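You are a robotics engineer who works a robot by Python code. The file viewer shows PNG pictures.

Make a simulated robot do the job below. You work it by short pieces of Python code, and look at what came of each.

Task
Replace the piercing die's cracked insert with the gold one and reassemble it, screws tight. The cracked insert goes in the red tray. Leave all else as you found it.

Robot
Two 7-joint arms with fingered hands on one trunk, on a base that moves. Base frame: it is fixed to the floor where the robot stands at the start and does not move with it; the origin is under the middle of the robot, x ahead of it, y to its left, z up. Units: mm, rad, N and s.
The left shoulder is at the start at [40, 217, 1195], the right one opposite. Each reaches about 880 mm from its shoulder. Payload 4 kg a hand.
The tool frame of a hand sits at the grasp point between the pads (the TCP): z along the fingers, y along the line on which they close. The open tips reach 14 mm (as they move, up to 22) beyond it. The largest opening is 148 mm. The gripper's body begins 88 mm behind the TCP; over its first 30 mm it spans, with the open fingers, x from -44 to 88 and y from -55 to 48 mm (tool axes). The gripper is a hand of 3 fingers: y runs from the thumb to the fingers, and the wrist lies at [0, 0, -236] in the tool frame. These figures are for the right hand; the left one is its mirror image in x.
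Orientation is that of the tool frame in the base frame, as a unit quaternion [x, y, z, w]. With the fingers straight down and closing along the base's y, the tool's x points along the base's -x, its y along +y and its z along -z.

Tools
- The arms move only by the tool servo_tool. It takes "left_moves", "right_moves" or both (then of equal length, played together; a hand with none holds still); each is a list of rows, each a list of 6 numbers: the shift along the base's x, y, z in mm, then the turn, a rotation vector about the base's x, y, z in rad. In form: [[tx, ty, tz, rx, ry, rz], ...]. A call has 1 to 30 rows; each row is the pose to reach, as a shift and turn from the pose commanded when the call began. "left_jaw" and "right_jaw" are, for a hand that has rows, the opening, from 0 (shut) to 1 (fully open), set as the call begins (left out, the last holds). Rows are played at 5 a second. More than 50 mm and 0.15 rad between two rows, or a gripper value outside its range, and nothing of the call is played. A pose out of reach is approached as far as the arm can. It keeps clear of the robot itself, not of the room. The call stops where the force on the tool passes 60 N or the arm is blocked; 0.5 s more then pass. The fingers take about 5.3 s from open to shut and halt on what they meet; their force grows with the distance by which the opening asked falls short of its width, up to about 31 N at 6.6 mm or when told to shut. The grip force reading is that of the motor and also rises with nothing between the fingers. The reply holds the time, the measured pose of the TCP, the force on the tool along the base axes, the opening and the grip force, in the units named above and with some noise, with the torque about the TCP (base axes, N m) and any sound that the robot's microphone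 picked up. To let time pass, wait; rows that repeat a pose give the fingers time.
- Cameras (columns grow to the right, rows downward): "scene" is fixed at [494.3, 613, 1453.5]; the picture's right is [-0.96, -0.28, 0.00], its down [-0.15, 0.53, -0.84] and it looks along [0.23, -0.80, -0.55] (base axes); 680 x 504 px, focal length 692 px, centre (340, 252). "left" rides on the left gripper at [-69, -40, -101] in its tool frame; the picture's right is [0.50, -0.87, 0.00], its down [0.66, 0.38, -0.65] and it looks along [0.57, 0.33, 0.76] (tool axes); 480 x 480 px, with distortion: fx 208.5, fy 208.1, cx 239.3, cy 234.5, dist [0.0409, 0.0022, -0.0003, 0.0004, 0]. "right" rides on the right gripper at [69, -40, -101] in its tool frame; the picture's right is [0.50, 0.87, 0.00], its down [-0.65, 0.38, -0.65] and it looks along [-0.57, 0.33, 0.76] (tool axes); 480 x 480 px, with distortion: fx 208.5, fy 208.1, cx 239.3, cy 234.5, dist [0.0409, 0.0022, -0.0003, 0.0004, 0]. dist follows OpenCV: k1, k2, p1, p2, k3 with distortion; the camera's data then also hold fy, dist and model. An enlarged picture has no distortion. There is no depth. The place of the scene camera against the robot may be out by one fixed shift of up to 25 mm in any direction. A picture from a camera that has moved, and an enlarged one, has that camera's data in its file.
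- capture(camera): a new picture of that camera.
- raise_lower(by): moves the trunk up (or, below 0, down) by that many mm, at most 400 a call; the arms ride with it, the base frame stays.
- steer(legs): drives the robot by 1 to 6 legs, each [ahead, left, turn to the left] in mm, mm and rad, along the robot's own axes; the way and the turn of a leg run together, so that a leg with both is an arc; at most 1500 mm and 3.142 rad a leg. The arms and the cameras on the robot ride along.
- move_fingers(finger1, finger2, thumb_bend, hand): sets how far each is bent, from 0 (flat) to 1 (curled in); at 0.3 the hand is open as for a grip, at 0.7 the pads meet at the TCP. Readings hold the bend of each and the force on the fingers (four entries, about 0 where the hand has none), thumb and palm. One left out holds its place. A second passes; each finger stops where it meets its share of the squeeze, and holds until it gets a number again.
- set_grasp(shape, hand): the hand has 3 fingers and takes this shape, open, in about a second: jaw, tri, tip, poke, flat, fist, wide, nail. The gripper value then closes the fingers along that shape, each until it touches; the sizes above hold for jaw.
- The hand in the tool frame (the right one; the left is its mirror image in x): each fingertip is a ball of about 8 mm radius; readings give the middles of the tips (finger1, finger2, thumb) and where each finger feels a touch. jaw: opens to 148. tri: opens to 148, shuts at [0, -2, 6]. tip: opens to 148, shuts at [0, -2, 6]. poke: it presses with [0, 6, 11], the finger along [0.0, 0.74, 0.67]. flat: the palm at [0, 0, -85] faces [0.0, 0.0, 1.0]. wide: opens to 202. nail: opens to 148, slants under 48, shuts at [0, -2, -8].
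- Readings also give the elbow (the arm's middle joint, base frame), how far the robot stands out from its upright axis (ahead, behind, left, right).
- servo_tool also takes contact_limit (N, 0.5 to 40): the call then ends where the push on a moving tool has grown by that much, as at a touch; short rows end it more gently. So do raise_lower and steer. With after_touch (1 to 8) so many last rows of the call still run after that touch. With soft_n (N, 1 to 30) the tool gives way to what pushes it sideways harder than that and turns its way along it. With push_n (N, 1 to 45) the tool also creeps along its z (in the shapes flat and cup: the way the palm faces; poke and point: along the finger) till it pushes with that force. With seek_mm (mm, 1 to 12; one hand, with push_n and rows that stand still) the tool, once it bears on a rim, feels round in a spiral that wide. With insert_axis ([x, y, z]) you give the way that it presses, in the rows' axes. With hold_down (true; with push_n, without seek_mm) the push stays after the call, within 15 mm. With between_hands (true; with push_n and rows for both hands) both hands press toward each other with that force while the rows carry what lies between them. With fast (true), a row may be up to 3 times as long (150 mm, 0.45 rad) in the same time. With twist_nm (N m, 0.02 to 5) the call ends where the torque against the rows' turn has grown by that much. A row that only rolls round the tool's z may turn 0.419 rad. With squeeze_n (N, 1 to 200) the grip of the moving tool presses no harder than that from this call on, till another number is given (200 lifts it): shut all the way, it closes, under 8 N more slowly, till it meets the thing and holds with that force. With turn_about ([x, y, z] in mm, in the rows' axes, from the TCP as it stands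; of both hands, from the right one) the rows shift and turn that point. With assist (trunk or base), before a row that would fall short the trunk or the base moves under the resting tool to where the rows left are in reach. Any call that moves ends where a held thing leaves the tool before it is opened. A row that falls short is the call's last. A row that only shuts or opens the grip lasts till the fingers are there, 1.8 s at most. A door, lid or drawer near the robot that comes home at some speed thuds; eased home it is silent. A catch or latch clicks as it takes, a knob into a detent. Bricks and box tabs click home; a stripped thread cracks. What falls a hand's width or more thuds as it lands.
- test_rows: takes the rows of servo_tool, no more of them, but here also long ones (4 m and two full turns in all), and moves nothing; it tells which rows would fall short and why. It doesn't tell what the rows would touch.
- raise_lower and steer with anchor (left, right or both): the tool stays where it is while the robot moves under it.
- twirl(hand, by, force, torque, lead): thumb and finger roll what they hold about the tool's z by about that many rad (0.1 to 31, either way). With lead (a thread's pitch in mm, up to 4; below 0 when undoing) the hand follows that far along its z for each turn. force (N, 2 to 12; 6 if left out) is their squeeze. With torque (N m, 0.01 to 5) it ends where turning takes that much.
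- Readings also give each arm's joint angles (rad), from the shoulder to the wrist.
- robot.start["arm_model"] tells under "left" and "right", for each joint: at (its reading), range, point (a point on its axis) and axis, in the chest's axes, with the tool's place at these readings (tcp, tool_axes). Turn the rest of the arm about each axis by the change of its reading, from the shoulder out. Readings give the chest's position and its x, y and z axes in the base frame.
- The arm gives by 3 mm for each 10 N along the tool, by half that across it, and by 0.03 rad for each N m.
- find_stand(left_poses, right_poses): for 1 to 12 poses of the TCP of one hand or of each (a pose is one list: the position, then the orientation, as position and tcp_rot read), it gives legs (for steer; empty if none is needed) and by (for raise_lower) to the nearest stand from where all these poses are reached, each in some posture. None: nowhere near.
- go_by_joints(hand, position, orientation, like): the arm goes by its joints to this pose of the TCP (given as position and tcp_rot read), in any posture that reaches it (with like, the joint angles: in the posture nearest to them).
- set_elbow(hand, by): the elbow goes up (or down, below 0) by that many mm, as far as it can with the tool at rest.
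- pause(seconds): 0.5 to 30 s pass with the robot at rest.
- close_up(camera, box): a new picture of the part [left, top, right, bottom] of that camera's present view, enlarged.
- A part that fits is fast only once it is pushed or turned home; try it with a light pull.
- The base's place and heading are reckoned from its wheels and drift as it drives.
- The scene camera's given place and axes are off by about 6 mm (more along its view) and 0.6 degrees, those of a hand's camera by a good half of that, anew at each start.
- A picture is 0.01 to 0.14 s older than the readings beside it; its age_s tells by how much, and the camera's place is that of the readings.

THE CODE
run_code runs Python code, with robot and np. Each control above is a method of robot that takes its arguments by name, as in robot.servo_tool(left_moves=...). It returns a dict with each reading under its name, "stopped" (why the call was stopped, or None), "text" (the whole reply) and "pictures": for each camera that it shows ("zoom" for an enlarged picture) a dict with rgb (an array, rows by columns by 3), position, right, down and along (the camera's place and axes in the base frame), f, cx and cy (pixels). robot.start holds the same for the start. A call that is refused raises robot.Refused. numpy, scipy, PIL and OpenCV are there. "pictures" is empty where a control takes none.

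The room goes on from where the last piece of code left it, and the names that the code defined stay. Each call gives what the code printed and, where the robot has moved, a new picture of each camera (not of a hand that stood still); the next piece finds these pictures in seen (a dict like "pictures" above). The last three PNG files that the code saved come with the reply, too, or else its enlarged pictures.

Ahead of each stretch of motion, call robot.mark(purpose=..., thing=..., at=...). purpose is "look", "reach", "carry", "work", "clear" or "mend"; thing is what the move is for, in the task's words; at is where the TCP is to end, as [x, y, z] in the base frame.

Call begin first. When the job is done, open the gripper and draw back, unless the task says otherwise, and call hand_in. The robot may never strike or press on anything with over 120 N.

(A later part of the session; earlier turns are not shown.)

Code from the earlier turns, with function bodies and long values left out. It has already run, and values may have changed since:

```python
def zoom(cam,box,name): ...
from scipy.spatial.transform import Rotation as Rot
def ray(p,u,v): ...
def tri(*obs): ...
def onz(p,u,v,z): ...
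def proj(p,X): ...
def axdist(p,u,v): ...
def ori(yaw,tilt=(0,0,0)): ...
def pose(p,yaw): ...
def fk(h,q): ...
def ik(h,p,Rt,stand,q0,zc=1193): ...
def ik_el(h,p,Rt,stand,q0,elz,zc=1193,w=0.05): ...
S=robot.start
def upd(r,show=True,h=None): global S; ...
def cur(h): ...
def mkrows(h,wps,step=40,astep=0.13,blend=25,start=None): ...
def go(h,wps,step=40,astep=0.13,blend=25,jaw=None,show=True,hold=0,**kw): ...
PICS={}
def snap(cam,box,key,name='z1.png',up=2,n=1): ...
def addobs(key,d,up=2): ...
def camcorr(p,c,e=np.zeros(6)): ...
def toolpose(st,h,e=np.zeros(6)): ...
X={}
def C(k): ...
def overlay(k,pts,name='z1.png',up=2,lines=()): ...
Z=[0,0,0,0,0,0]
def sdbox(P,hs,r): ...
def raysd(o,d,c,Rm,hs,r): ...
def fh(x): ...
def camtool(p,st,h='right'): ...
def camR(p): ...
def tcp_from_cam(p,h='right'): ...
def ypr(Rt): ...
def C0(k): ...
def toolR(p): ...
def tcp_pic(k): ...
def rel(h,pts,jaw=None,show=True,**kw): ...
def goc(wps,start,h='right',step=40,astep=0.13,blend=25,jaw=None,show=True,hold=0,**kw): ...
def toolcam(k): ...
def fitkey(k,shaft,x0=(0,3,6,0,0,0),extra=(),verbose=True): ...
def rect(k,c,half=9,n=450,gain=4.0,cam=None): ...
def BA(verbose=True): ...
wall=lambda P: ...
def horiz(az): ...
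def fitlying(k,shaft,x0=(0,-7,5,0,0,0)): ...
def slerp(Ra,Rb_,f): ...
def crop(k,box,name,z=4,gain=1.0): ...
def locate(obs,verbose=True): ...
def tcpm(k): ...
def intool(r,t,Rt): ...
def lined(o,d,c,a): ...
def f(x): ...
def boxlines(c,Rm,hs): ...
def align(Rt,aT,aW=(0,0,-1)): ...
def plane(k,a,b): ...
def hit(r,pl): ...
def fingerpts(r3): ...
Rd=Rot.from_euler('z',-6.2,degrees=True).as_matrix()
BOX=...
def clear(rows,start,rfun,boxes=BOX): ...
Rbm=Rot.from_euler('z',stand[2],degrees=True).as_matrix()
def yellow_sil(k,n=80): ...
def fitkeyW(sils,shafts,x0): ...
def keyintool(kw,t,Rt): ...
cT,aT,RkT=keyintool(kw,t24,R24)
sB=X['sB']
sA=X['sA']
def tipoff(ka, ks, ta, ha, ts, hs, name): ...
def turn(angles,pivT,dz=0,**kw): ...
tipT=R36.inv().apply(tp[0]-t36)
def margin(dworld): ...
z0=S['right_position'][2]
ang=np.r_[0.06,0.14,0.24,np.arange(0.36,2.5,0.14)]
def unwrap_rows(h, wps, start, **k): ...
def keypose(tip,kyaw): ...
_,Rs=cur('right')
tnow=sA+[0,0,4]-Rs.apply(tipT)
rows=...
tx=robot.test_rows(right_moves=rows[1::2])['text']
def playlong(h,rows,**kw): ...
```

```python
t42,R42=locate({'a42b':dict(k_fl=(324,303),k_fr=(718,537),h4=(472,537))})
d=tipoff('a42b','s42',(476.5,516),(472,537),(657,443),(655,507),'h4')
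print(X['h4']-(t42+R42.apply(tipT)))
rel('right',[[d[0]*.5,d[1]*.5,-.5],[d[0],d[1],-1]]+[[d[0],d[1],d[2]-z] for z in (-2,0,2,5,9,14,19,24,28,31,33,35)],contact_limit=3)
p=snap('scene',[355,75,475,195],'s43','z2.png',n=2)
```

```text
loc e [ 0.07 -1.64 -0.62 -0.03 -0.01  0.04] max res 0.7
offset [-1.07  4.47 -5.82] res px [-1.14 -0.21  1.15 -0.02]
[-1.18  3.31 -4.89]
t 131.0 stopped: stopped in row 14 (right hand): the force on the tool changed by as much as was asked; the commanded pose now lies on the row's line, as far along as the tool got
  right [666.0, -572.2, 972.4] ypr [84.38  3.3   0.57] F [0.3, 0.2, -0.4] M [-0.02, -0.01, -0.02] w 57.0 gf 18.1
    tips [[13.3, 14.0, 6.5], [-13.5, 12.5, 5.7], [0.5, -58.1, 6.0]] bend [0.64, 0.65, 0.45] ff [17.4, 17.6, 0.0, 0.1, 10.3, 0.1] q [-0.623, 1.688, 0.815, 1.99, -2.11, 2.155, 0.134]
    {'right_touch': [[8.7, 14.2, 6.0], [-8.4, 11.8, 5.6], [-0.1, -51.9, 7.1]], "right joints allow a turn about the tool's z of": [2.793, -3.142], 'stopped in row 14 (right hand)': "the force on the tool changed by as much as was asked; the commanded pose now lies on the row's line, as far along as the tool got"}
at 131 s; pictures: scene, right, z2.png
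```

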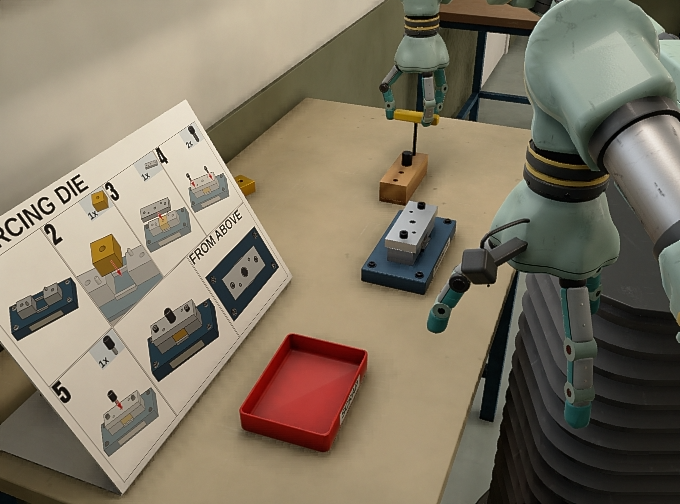

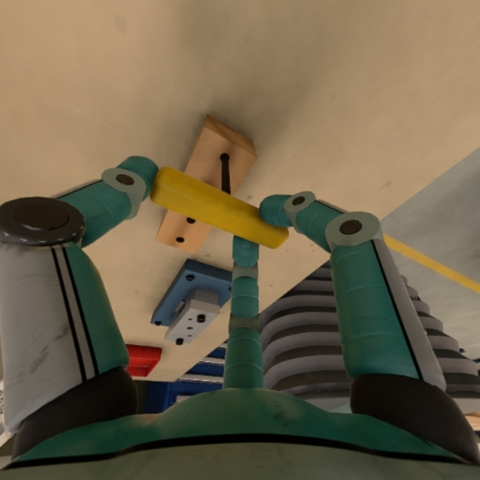

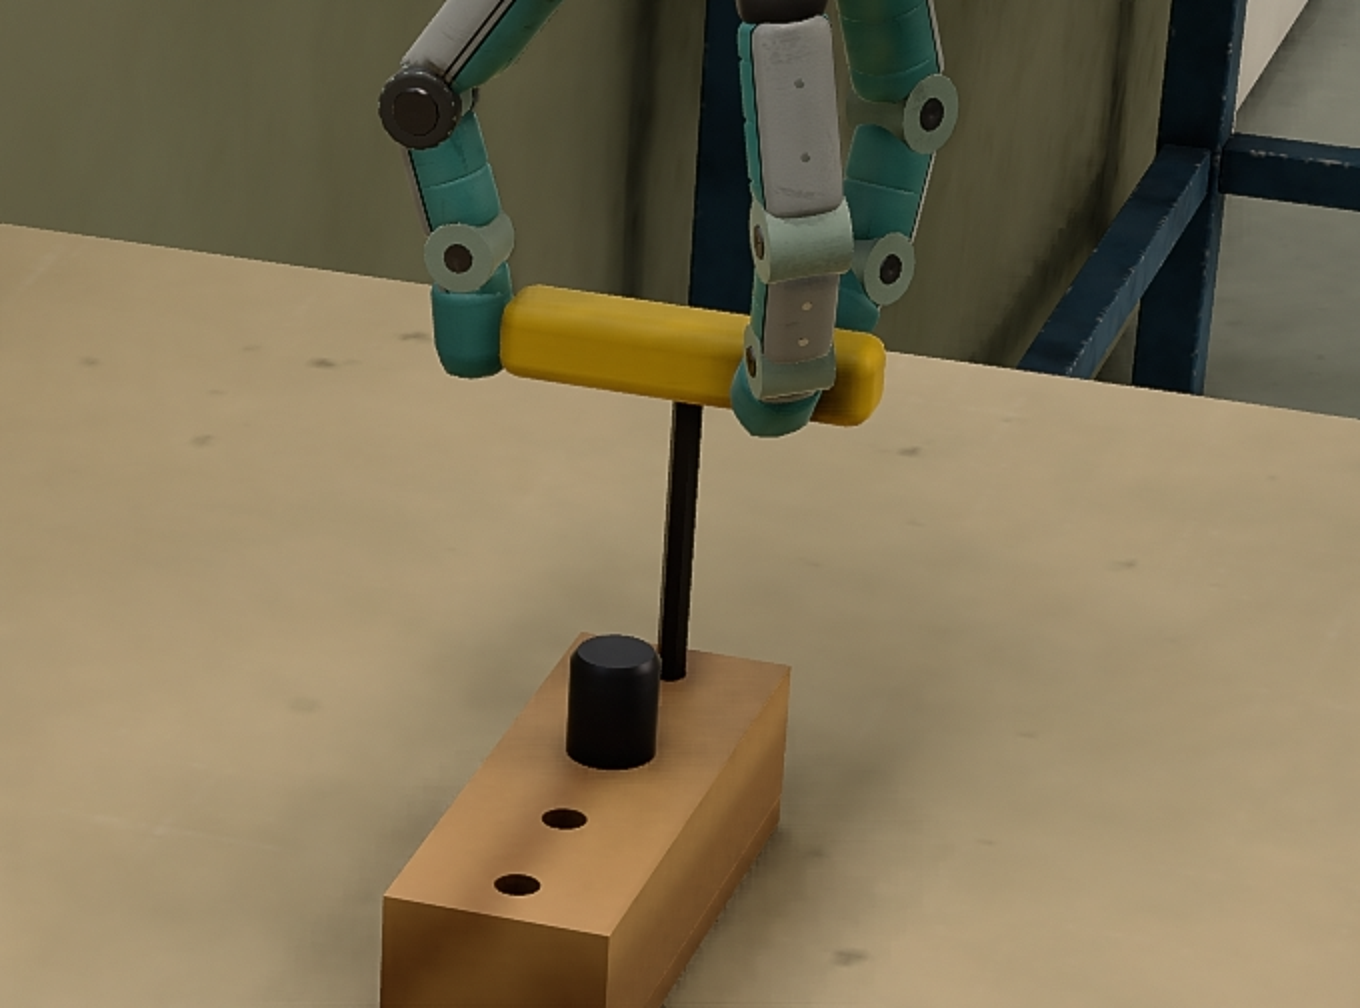

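```python
robot.mark(purpose='clear',thing='hex key',at=[660,-572,1060])
rel('right',[Z],jaw=0.8)
stand=(213.8,-218.3,15.6)
if S['right_fingertips'][2][1]<-61:
    p0,Rs=cur('right');go('right',[(p0+[0,0,35],None),((655,-572,1060),ori(85))],step=25)
qa=np.array(S['right_joint angles']);ch=np.array(S['chest position']);print(ch)
BOX['die']=(np.array([625,-291.7,887]),Rd,np.array([25,63,36]))
for tg,ezz in (((620,-345,1020),1220),((620,-345,1020),1260),((620,-400,1060),1260)):
    q,e,el=ik_el('right',tg,ori(85),stand,np.array([1.9,.9,-1.7,2.2,-2.0,1.9,1.0]),ezz,zc=ch[2],w=.02);print(q,e,el)
    for f_ in np.linspace(0,1,7):
        a,b,_=fk('right',qa+(q-qa)*f_);P=ch+(a+fingerpts([70]*3)@b.T)@Rbm.T
        print('   ',(ch+Rbm@a).round(),[round(sdbox((P-c)@Rm,hs,0).min()-9) for c,Rm,hs in BOX.values()],P[:,2].min().round())
```

```text
t 133.5 stopped: None
  right [663.8, -570.2, 972.0] ypr [84.38  3.3   0.57] F [0.4, 0.1, 0.3] M [-0.02, -0.04, 0.0] w 119.9 gf 0.1
    tips [[57.9, 33.8, 6.1], [-57.6, 33.0, 5.5], [-0.1, -67.8, 6.2]] bend [0.38, 0.38, 0.37] ff [0.0, 0.0, 0.1, 0.0, 0.0, 0.0] q [-0.623, 1.689, 0.815, 1.997, -2.107, 2.154, 0.141]
    {'left_mean force': [-0.1, -0.02, 0.02], 'right_mean force': [0.13, 0.03, 0.07], "right joints allow a turn about the tool's z of": [2.793, -3.142]}
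t 135.4 stopped: None
  right [657.0, -571.2, 1059.9] ypr [84.49 -0.32 -0.02] F [0.1, 0.0, 0.1] M [-0.01, 0.0, -0.04] w 119.9 gf 0.1
    tips [[57.9, 33.8, 6.1], [-57.6, 33.0, 5.5], [-0.1, -67.8, 6.2]] bend [0.38, 0.38, 0.37] ff [0.0, 0.0, 0.0, 0.1, 0.0, 0.0] q [-0.368, 1.742, 0.808, 1.97, -2.176, 2.426, -0.012]
    {"right joints allow a turn about the tool's z of": [3.142, -3.142]}
[ 216.7 -214.6 1127.1]
[ 1.96  0.94 -1.58  2.25 -1.88  2.04  1.  ] 5.565799973086196e-13 [ 593.08 -623.31 1220.  ]
    [ 652. -570. 1063.] [73, 162, 95, 192] 1058.0
    [ 636. -570. 1028.] [35, 122, 54, 173] 1017.0
    [ 633. -530.  996.] [7, 85, 28, 128] 981.0
    [ 635. -466.  983.] [51, 67, 82, 81] 965.0
    [ 632. -400.  988.] [103, 83, 131, 74] 971.0
    [ 623. -354. 1002.] [149, 125, 174, 74] 989.0
    [ 616. -343. 1020.] [164, 150, 190, 84] 1015.0
[ 2.17  0.92 -1.85  2.25 -1.74  1.83  1.05] 1.375674937289627e-13 [ 576.68 -623.9  1260.  ]
    [ 652. -570. 1063.] [73, 162, 95, 192] 1058.0
    [ 638. -567. 1025.] [32, 119, 52, 169] 1013.0
    [ 638. -519.  992.] [19, 81, 39, 119] 975.0
    [ 640. -447.  981.] [58, 66, 92, 75] 961.0
    [ 633. -378.  989.] [119, 100, 144, 74] 970.0
    [ 621. -339. 1003.] [161, 128, 185, 73] 990.0
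    [ 616. -343. 1020.] [164, 150, 190, 84] 1015.0
[ 2.32  1.06 -1.88  2.21 -1.75  2.02  0.8 ] 1.4237967672628172e-13 [ 536.12 -668.11 1260.  ]
    [ 652. -570. 1063.] [73, 162, 95, 192] 1058.0
    [ 635. -570. 1037.] [44, 131, 61, 179] 1025.0
    [ 631. -533. 1013.] [20, 102, 40, 142] 996.0
    [ 633. -476. 1006.] [46, 93, 84, 107] 987.0
    [ 631. -423. 1016.] [86, 106, 117, 101] 998.0
    [ 623. -393. 1035.] [118, 137, 147, 111] 1023.0
    [ 616. -398. 1060.] [133, 162, 164, 123] 1055.0
at 135 s; pictures: scene, right
```

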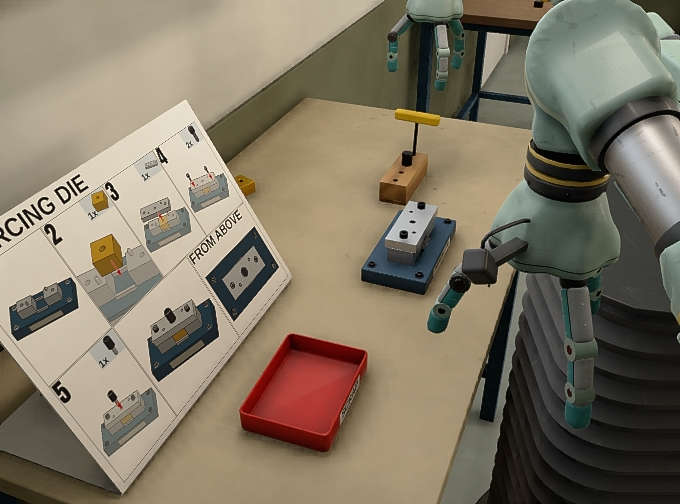

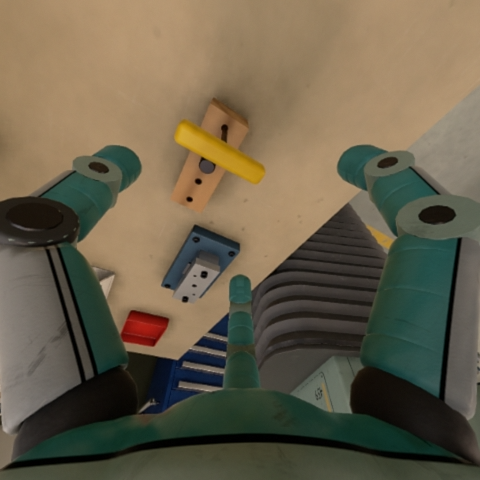

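```python
robot.mark(purpose='reach',thing='first screw',at=[619.8,-338.5,915])
go('right',[((630,-555,1095),ori(85))],step=30,show=False)
r=upd(robot.go_by_joints(hand='right',position=[620,-350,1075],orientation=ori(85).as_quat().tolist(),like=[2.2,0.95,-1.7,2.2,-1.8,2.1,0.9]),h='right')
r=upd(robot.set_grasp(shape='nail',hand='right'),h='right')
go('right',[((620.5,-338.5,990),ori(85)),((620.5,-338.5,945),ori(85))],step=10,jaw=0.2,squeeze_n=6)
p=snap('scene',[365,150,478,263],'s44','z2.png',n=2)
p=snap('right',[140,90,340,290],'a44','z3.png',n=2)
```

```text
t 142.6 stopped: None
  right [620.4, -349.3, 1075.6] ypr [85.13  0.16  0.17] F [0.1, 0.2, -0.4] M [0.02, -0.02, 0.0] w 119.9 gf 0.1
    tips [[57.9, 33.8, 6.1], [-57.6, 33.0, 5.5], [-0.1, -67.8, 6.2]] bend [0.38, 0.38, 0.37] ff [0.0, 0.0, 0.0, 0.0, 0.1, 0.0] q [2.161, 0.929, -1.642, 2.162, -1.77, 2.101, 0.897]
t 143.5 stopped: None
  right [620.4, -349.3, 1075.6] ypr [85.13  0.16  0.17] F [0.1, -0.4, 0.0] M [-0.01, -0.01, -0.02] w 145.9 gf 0.0
    tips [[70.6, 41.0, 6.0], [-71.5, 41.1, 6.0], [0.1, -82.2, 6.2]] bend [0.3, 0.3, 0.31] ff [0.1, 0.0, 0.0, 0.0, 0.0, 0.0] q [2.161, 0.929, -1.642, 2.162, -1.77, 2.101, 0.897]
t 146.9 stopped: None
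  right [621.5, -338.4, 944.6] ypr [85.22 -0.31 -0.34] F [-0.1, 0.6, 1.1] M [0.0, 0.03, -0.02] w 29.4 gf 0.1
    tips [[20.4, 11.7, -8.1], [-20.3, 11.8, -8.7], [-0.4, -22.4, -8.0]] bend [0.67, 0.67, 0.55] ff [0.0, 0.0, 0.0, 0.0, 0.0, 0.0] q [1.847, 0.939, -1.705, 2.332, -1.984, 1.852, 1.15]
    {"right joints allow a turn about the tool's z of": [2.443, -4.189]}
at 147 s; pictures: scene, right, z2.png, z3.png
```

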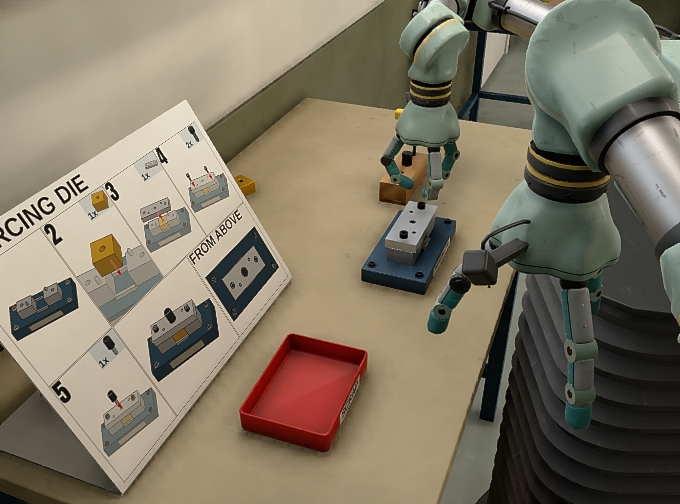

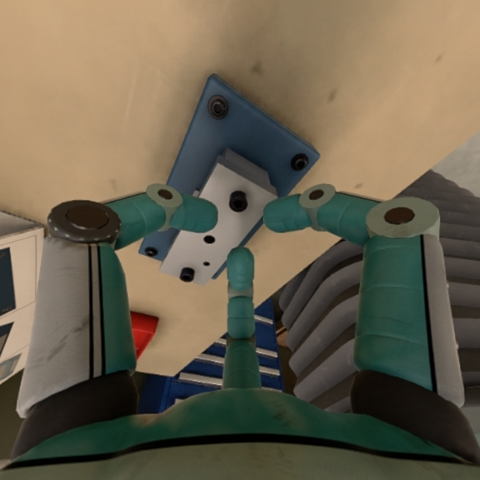

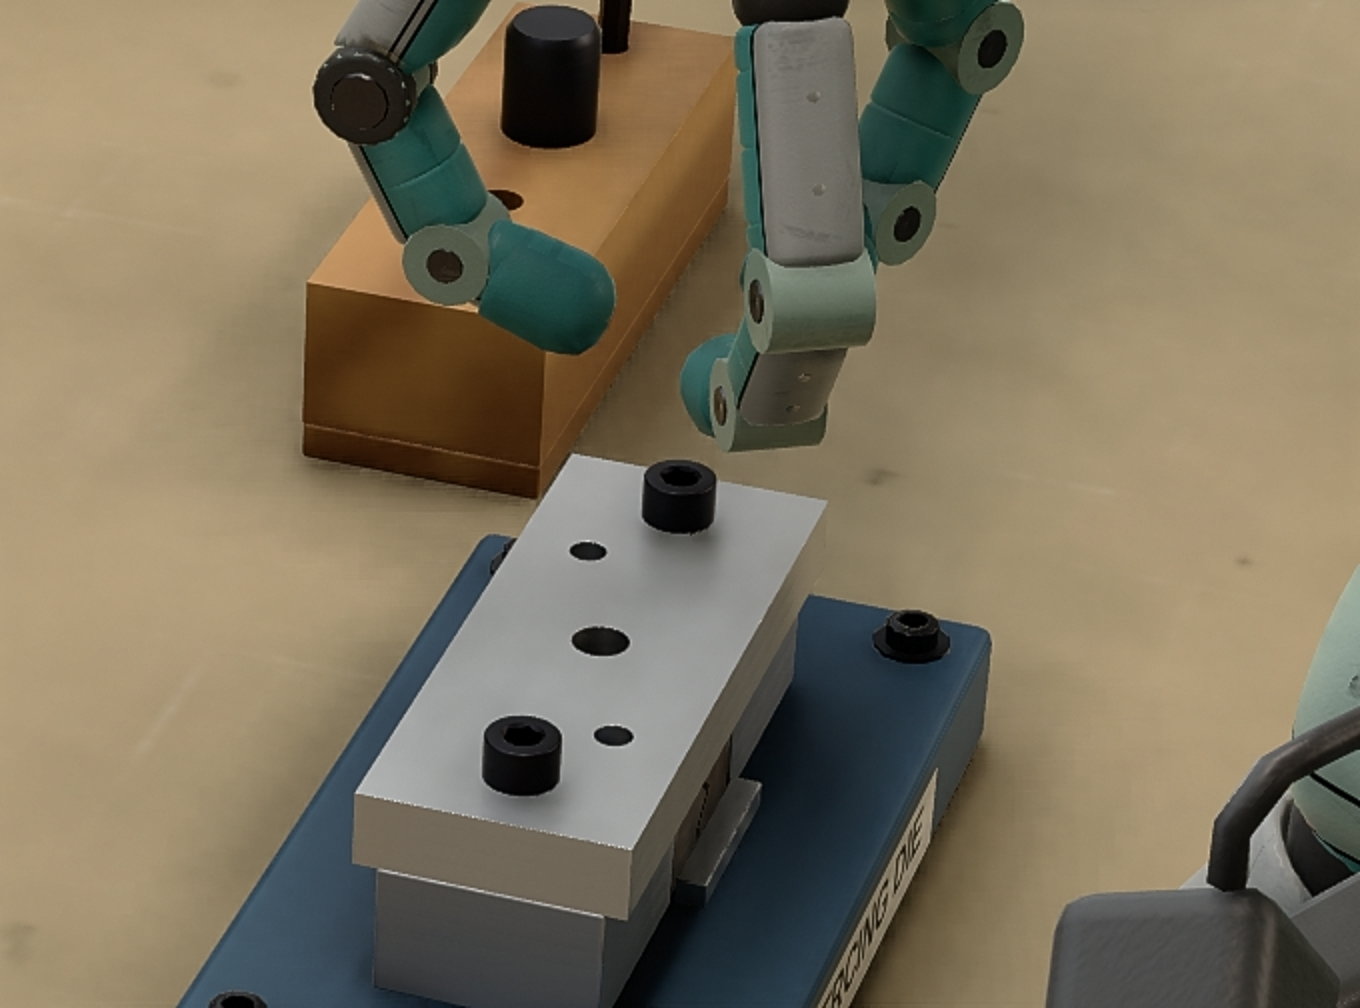

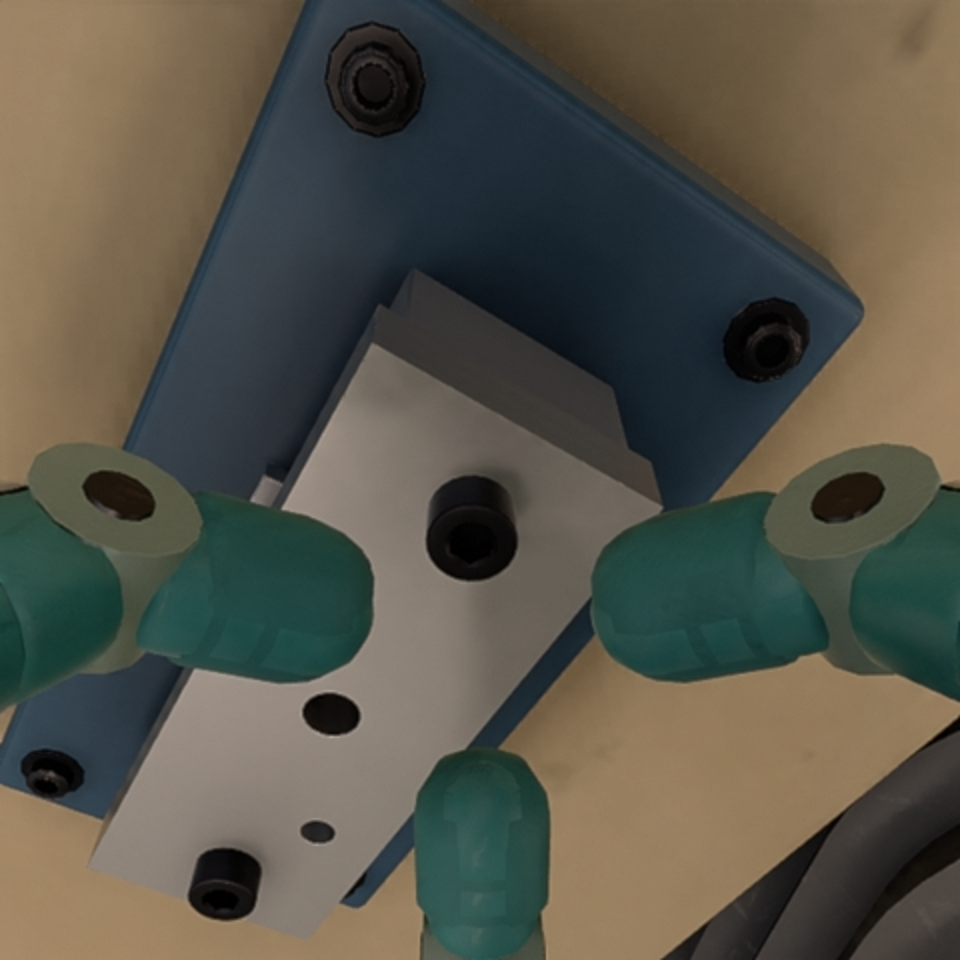

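```python
t44,R44=locate({'a44':dict(p_fl=(374,342),p_nl=(88,868),p_nr=(305,939),ph=(332,714),dA=(317.5,832))})
hd=onz(C('a44'),472/2,541/2,921.8);print(t44,hd,sB)
goc([((hd[0],hd[1],935),ori(85)),((hd[0],hd[1],911),ori(85))],(t44,R44),step=4,blend=3,jaw=0.12,contact_limit=2)
p=snap('scene',[385,170,465,230],'s45','z2.png',n=2)
p=snap('right',[140,130,340,330],'a45','z3.png',n=2)
```

```text
loc e [-0.49 -0.44 -0.19 -0.01  0.05  0.04] max res 2.1
[ 618.6  -339.17  944.48] [ 619.69 -338.54  921.8 ] [ 619.78 -338.52  921.37]
t 149.7 stopped: stopped in row 10 (right hand): the force on the tool changed by as much as was asked; the commanded pose now lies on the row's line, as far along as the tool got
  right [619.3, -337.9, 912.4] ypr [84.89 -0.01  0.16] F [-0.1, -0.1, 1.1] M [-0.01, 0.01, 0.0] w 18.0 gf 0.0
    tips [[14.8, 8.0, -7.7], [-13.4, 8.0, -9.2], [0.1, -17.3, -8.1]] bend [0.71, 0.71, 0.59] ff [0.1, 0.0, 0.0, 0.0, 0.6, 0.0] q [1.791, 0.942, -1.758, 2.342, -2.039, 1.773, 1.192]
    {'right_touch': [None, None, [-0.2, -16.9, -0.3]], "right joints allow a turn about the tool's z of": [2.443, -4.363], 'stopped in row 10 (right hand)': "the force on the tool changed by as much as was asked; the commanded pose now lies on the row's line, as far along as the tool got"}
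at 150 s; pictures: scene, right, z2.png, z3.png
```

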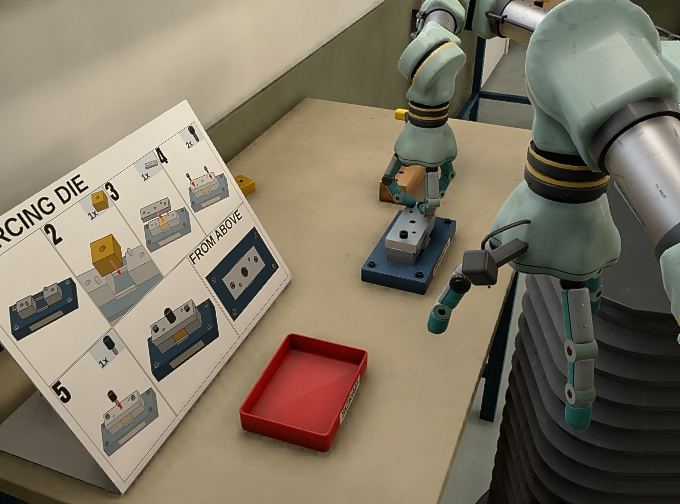

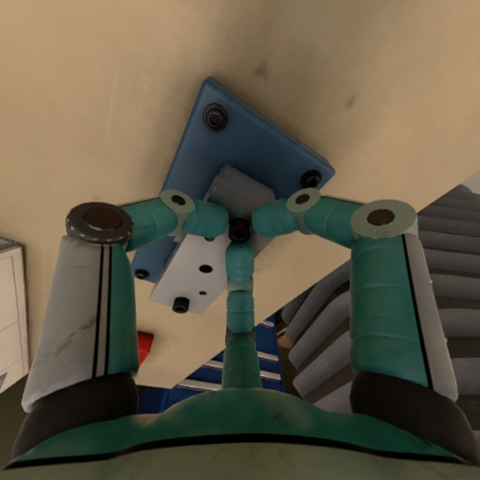

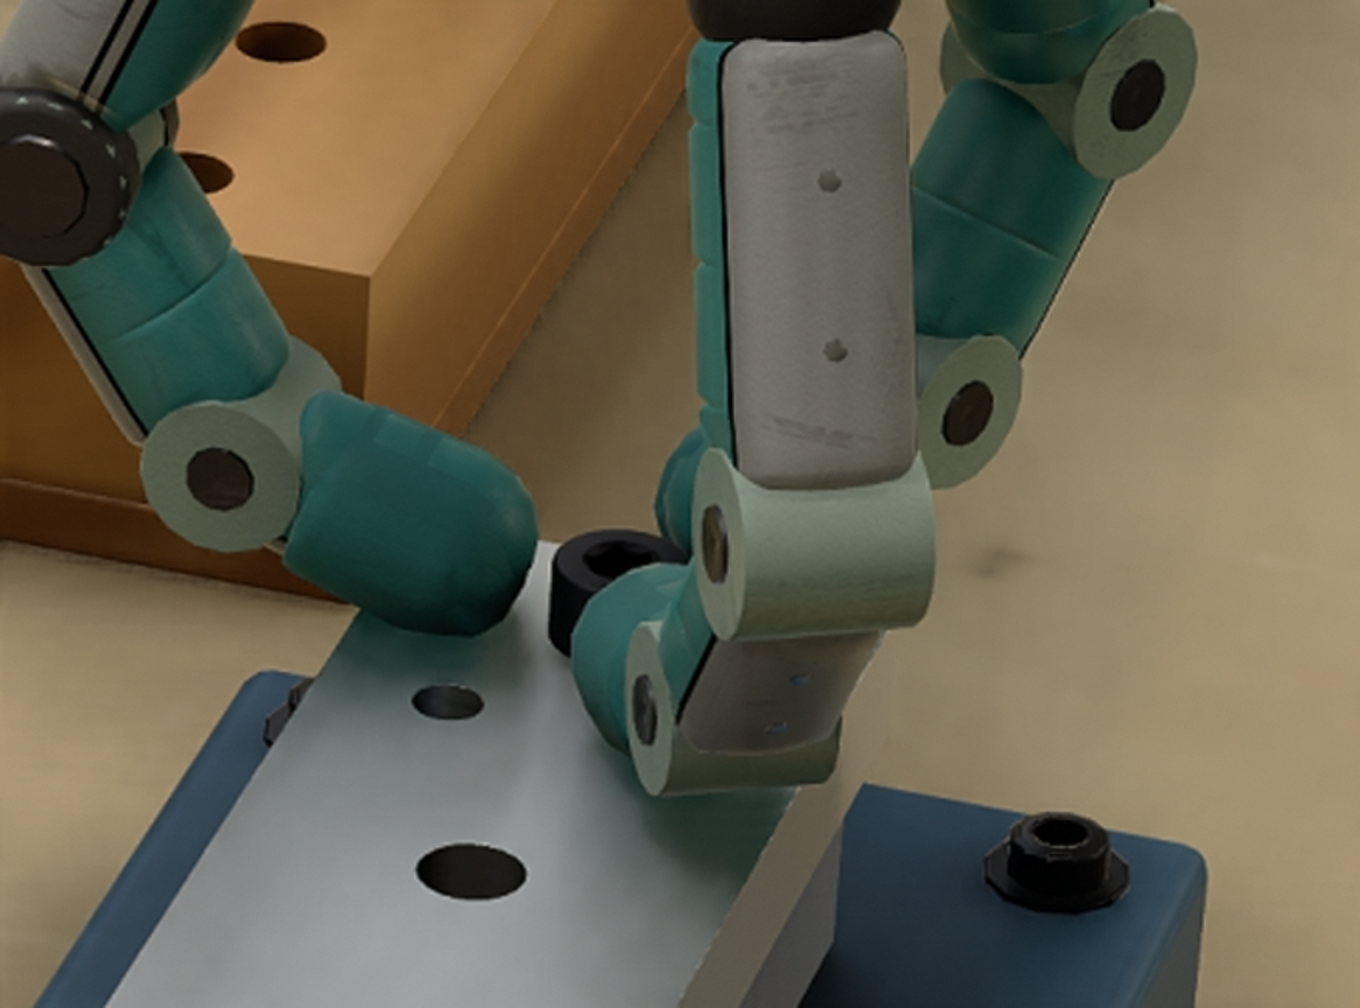

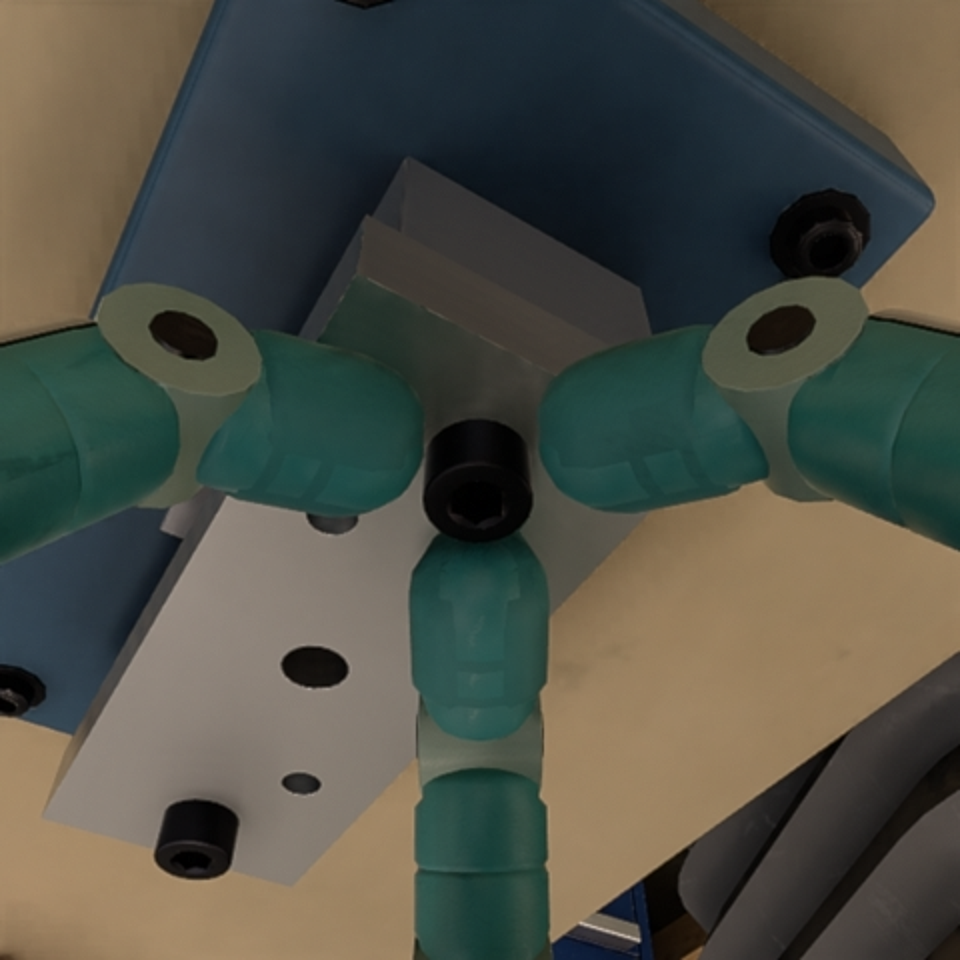

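```python
robot.mark(purpose='work',thing='first screw: spin it out',at=[619.8,-338.5,920])
r=upd(robot.twirl(hand='right',by=-6.3,force=4),h='right')
p=snap('scene',[385,170,465,230],'s46','z2.png',n=2)
p=snap('right',[140,130,340,330],'a46','z3.png',n=2)
```

```text
t 165.4 stopped: None
  right [620.9, -337.6, 914.7] ypr [-93.97   0.5   -0.31] F [0.0, 1.0, 0.0] M [-0.02, 0.01, 0.03] w 17.2 gf 0.1
    tips [[13.8, 7.8, -7.7], [-14.0, 9.2, -8.2], [0.1, -17.3, -8.1]] bend [0.71, 0.71, 0.58] ff [0.1, 0.0, 0.0, 0.0, 0.0, 0.0] q [1.874, 0.922, -1.862, 2.334, -1.983, 1.698, -1.943]
    {'left_mean force': [-0.06, -0.02, 0.15], 'right_mean force': [0.04, -0.19, 0.31], 'fingers rolled': -6.301, 'strokes': 3}
at 165 s; pictures: scene, right, z2.png, z3.png
```

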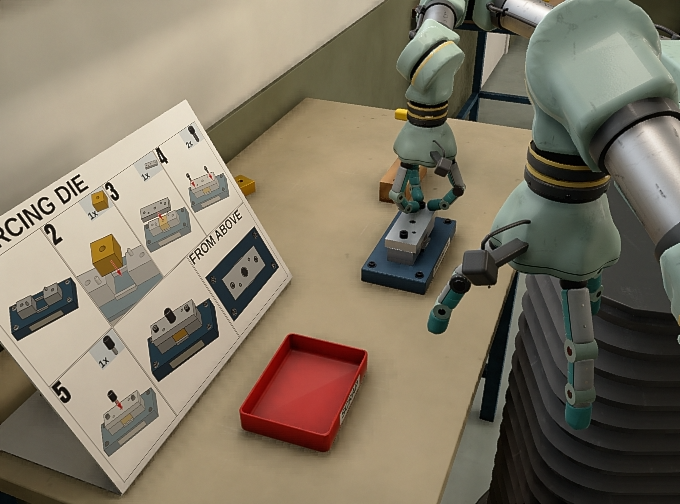

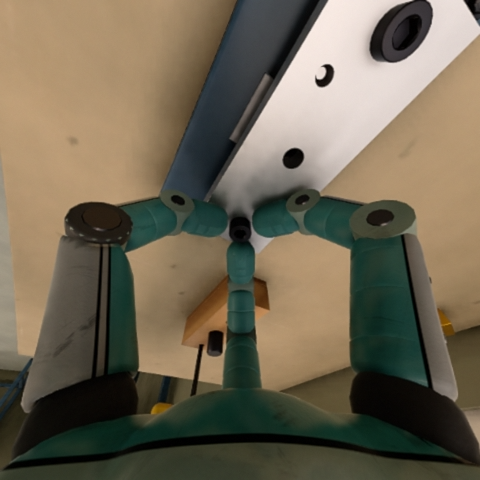

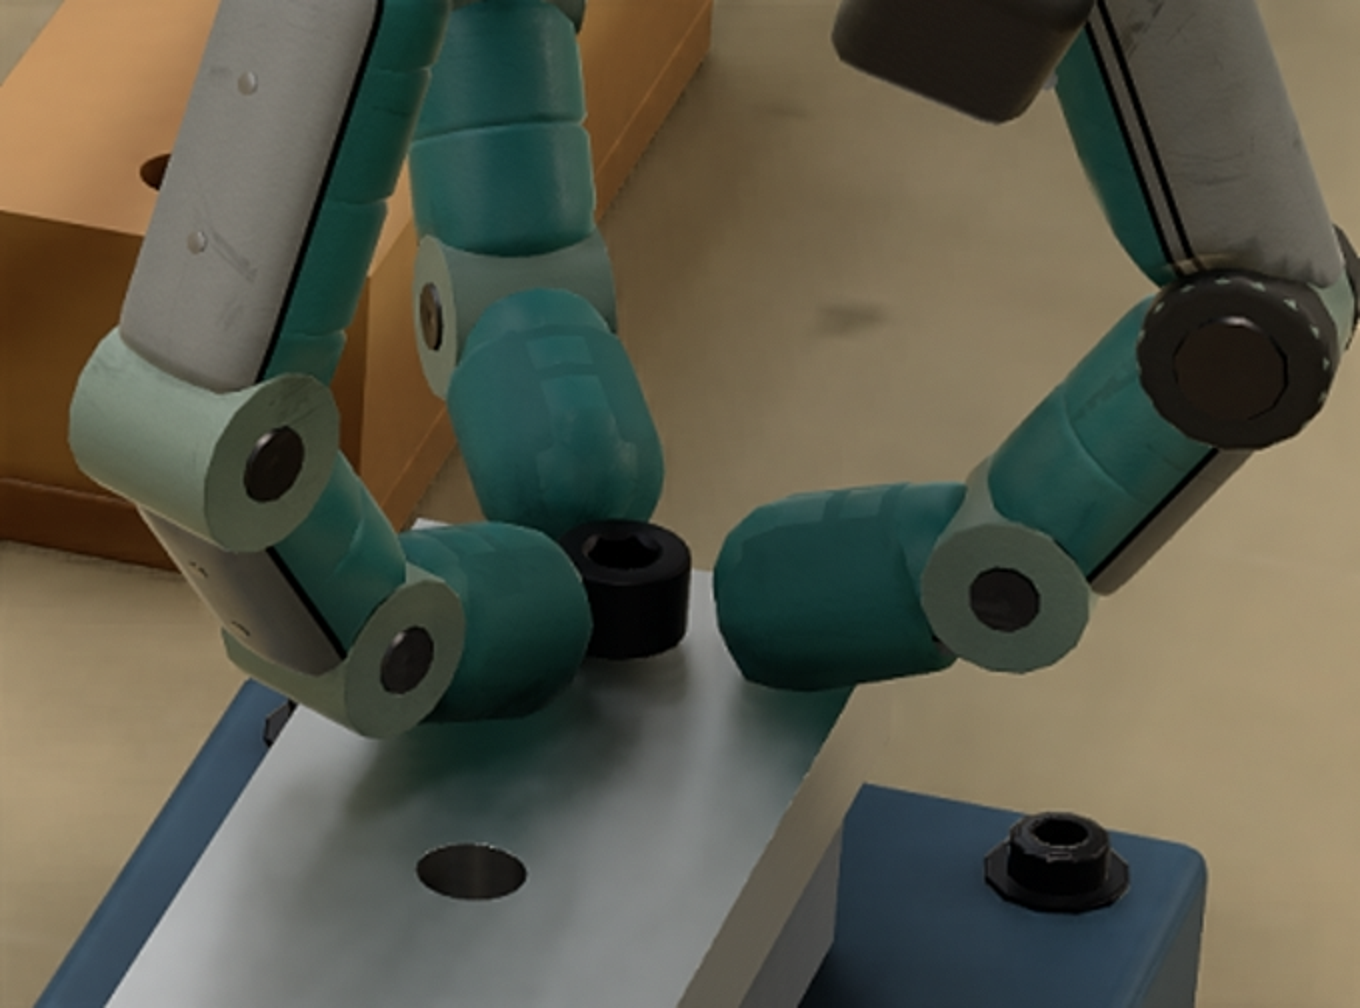

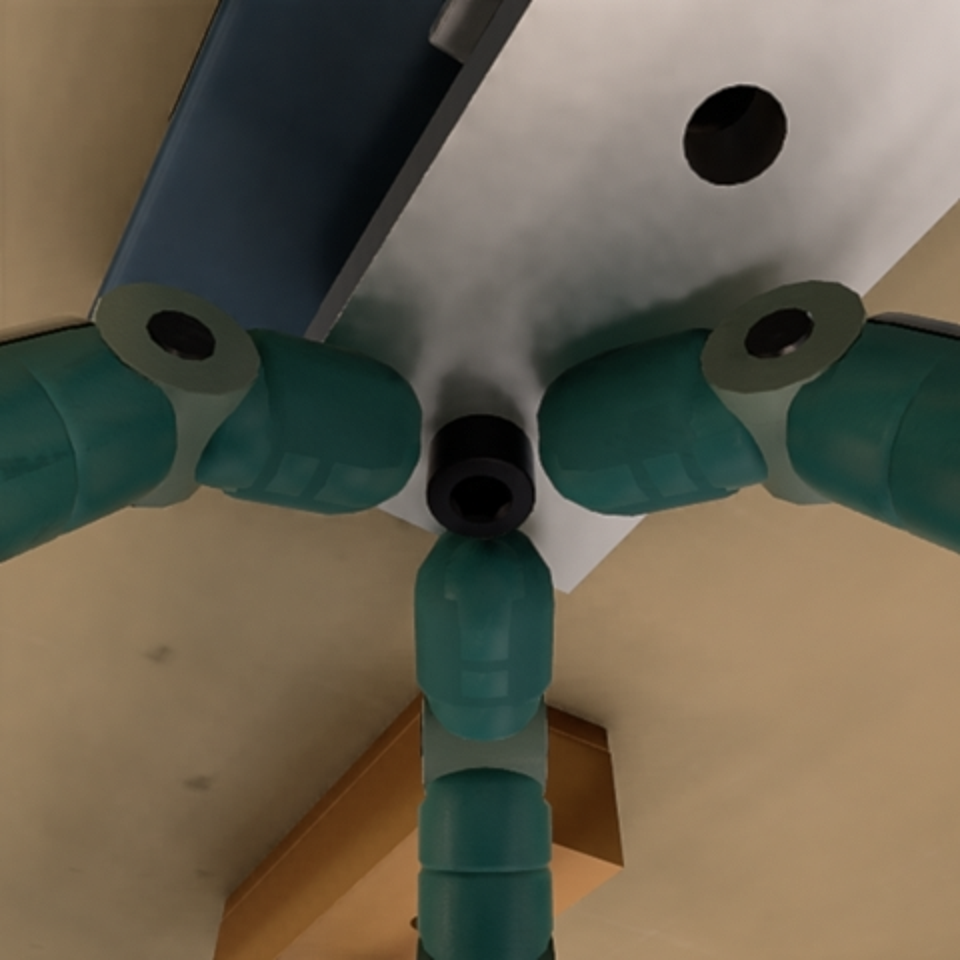

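```python
rel('right',[[0,0,-1.2]],show=False)
r=upd(robot.twirl(hand='right',by=-31,force=5,lead=-0.8),h='right')
print(r['text'][-400:])
p=snap('scene',[385,165,465,225],'s47','z2.png',n=2)
p=snap('right',[140,130,340,330],'a47','z3.png',n=2)
```

```text
t 179.8 stopped: it has come off its thread and is still held
  right [620.5, -337.9, 920.6] ypr [-54.     0.31  -0.1 ] F [1.0, 0.7, 0.3] M [-0.01, 0.0, -0.01] w 9.3 gf 3.1
    tips [[9.7, 6.2, -8.7], [-10.0, 5.7, -9.1], [-0.1, -11.5, -9.1]] bend [0.73, 0.73, 0.61] ff [1.1, 1.6, 0.1, 0.0, 0.3, 0.0] q [1.904, 0.92, -1.878, 2.334, -1.962, 1.688, -2.637]
    {'right_touch': [[6.1, 0.6, -2.0], [-4.1, 4.6, -2.1], [-3.1, -5.5, -2.5]], 'fingers rolled': -3.84, 'strokes': 2}
1.688, -2.637]
right_elbow: [608.7, -617.9, 1200.4]
trunk travel left (down, up): [-298.0, 207.0]
robot x, y, heading: [213.8, -218.2, 0.273]
stands out: [422.0, 276.0, 594.0, 561.0]
chest position: [216.8, -213.4, 1127.5]
chest axes: [[0.9632, 0.2687, -0.0038], [-0.2687, 0.9632, -0.0003], [0.0036, 0.0013, 1.0]]
fingers rolled: -3.84
strokes: 2
stopped: it has come off its thread and is still held
at 180 s; pictures: scene, right, z2.png, z3.png
```

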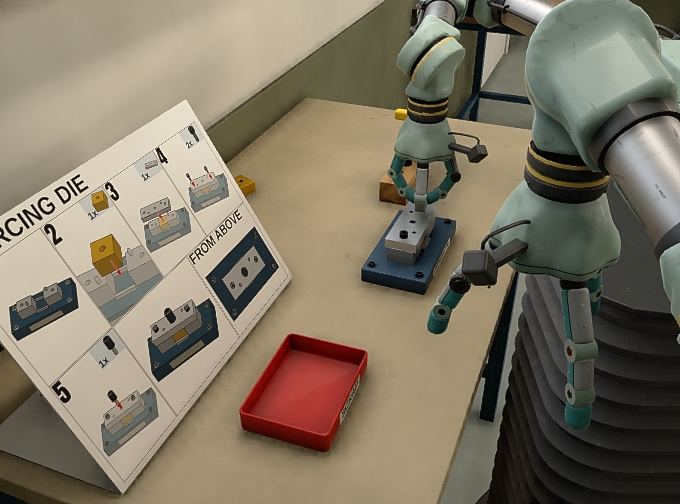

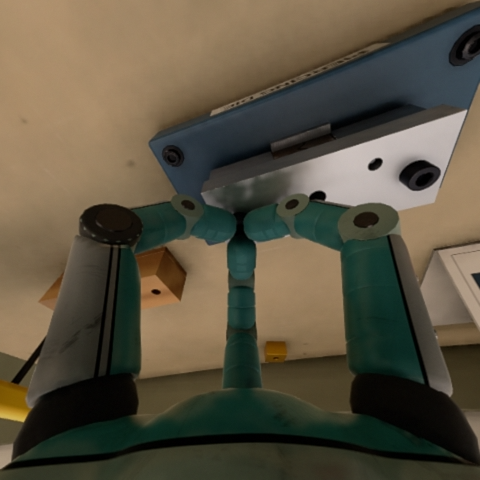

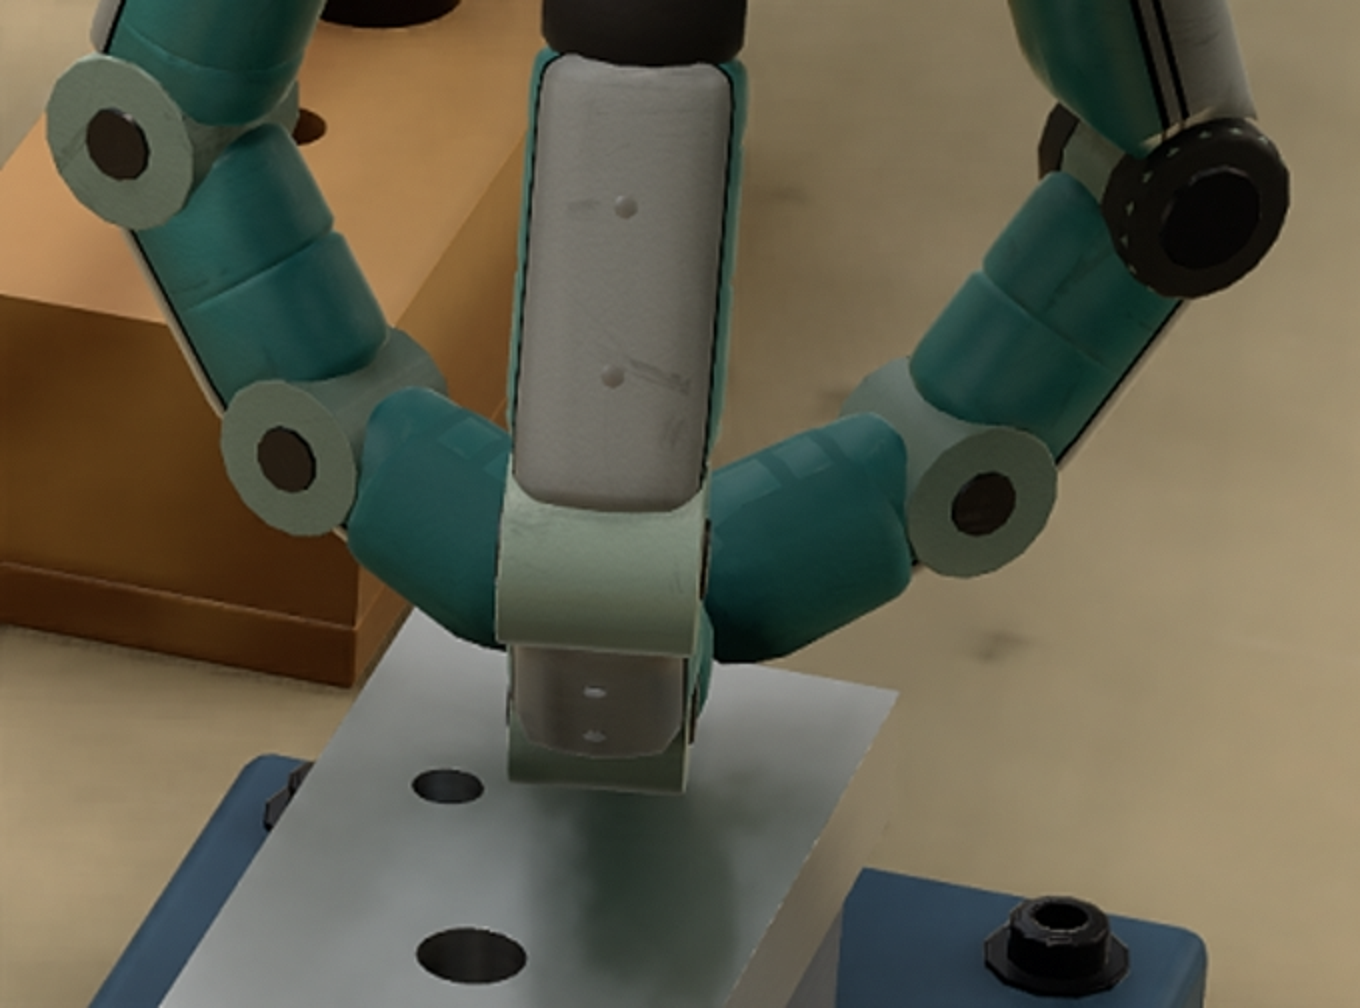

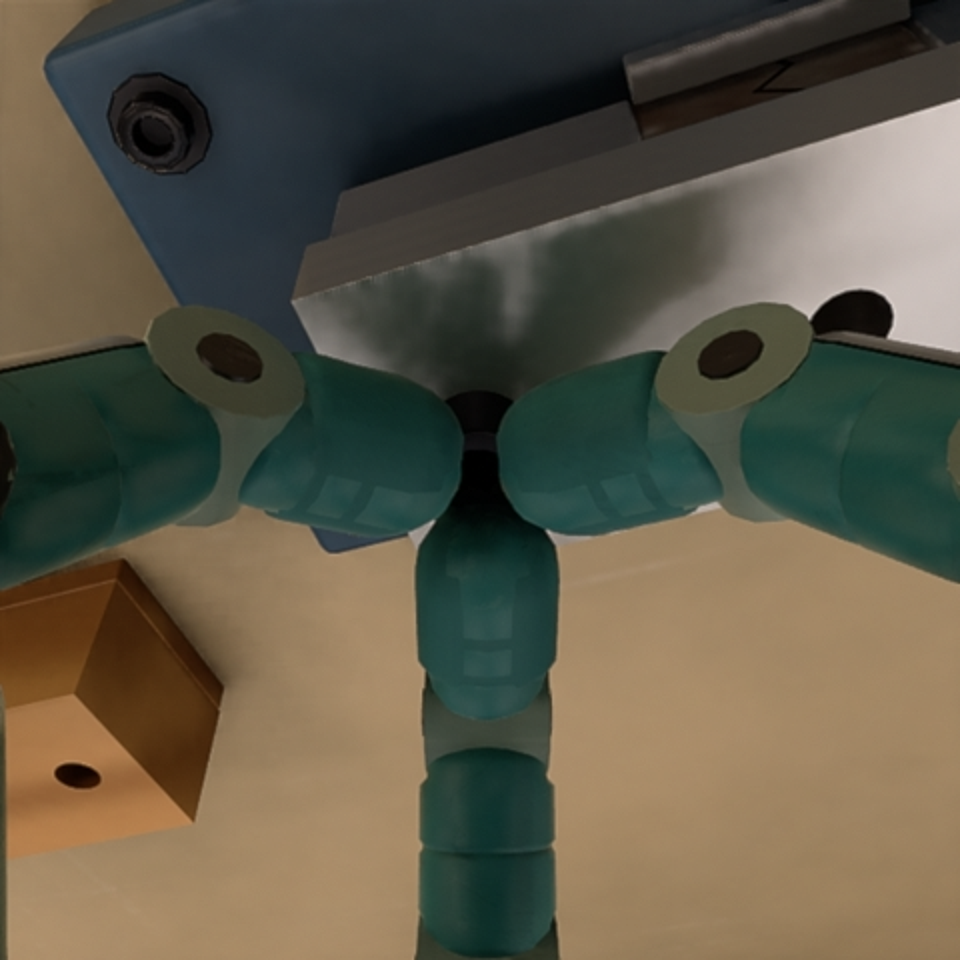

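```python
def roll(a,dz=0,lat=(0,0),jaw=None,show=False,early=False,**kw):
    n=int(np.ceil(abs(a)/0.41))+1;w=np.ones(n);w[0]=w[-1]=.5;f_=np.cumsum(w)/w.sum()
    g=np.minimum(1,f_*2) if early else f_
    return rel('right',[[lat[0]*b,lat[1]*b,dz*b,0,0,a*x] for x,b in zip(f_,g)],jaw=jaw,show=show,**kw)
def brief(r,tag=''):
    print(tag,'t',r['time'],r['right_position'],'j7',r['right_joint angles'][6],'F',r['right_force'],'Mz',r['right_moment'][2],'w',r['right_gripper_width'],'ff',r['right_finger forces'],r.get('right_touch'),r['stopped'],r.get('heard',''),[k for k in r if 'reach' in k])
j7=lambda:S['right_joint angles'][6]
brief(rel('right',[Z],jaw=0.13,show=False),'open')
brief(roll(-(2.85-j7()),dz=-6.8),'back')
brief(rel('right',[Z],jaw=0,squeeze_n=5,show=False),'grip')
p=snap('right',[140,130,340,330],'a48','z3.png',n=2)
p=snap('scene',[385,165,465,225],'s48','z2.png',n=2)
```

```text
open t 180.8 [620.0, -338.1, 920.4] j7 -2.637 F [0.8, -1.1, -0.6] Mz 0.0 w 17.8 ff [0.1, 0.0, 0.0, 0.0, 0.0, 0.1] None None  []
back t 184.3 [620.1, -336.8, 912.9] j7 2.513 F [0.1, -1.0, 0.0] Mz -0.01 w 18.7 ff [0.0, 0.1, 0.0, 0.0, 0.0, 0.1] None None  []
grip t 185.4 [620.0, -336.4, 913.0] j7 2.51 F [-0.8, 0.1, 0.9] Mz -0.01 w 9.9 ff [3.8, 4.1, 0.0, 0.0, 3.4, 0.1] [[6.7, 2.6, -6.0], [-4.9, 2.5, -4.9], [-0.2, -6.6, -5.9]] None  []
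at 185 s; pictures: scene, right, z3.png, z2.png
```

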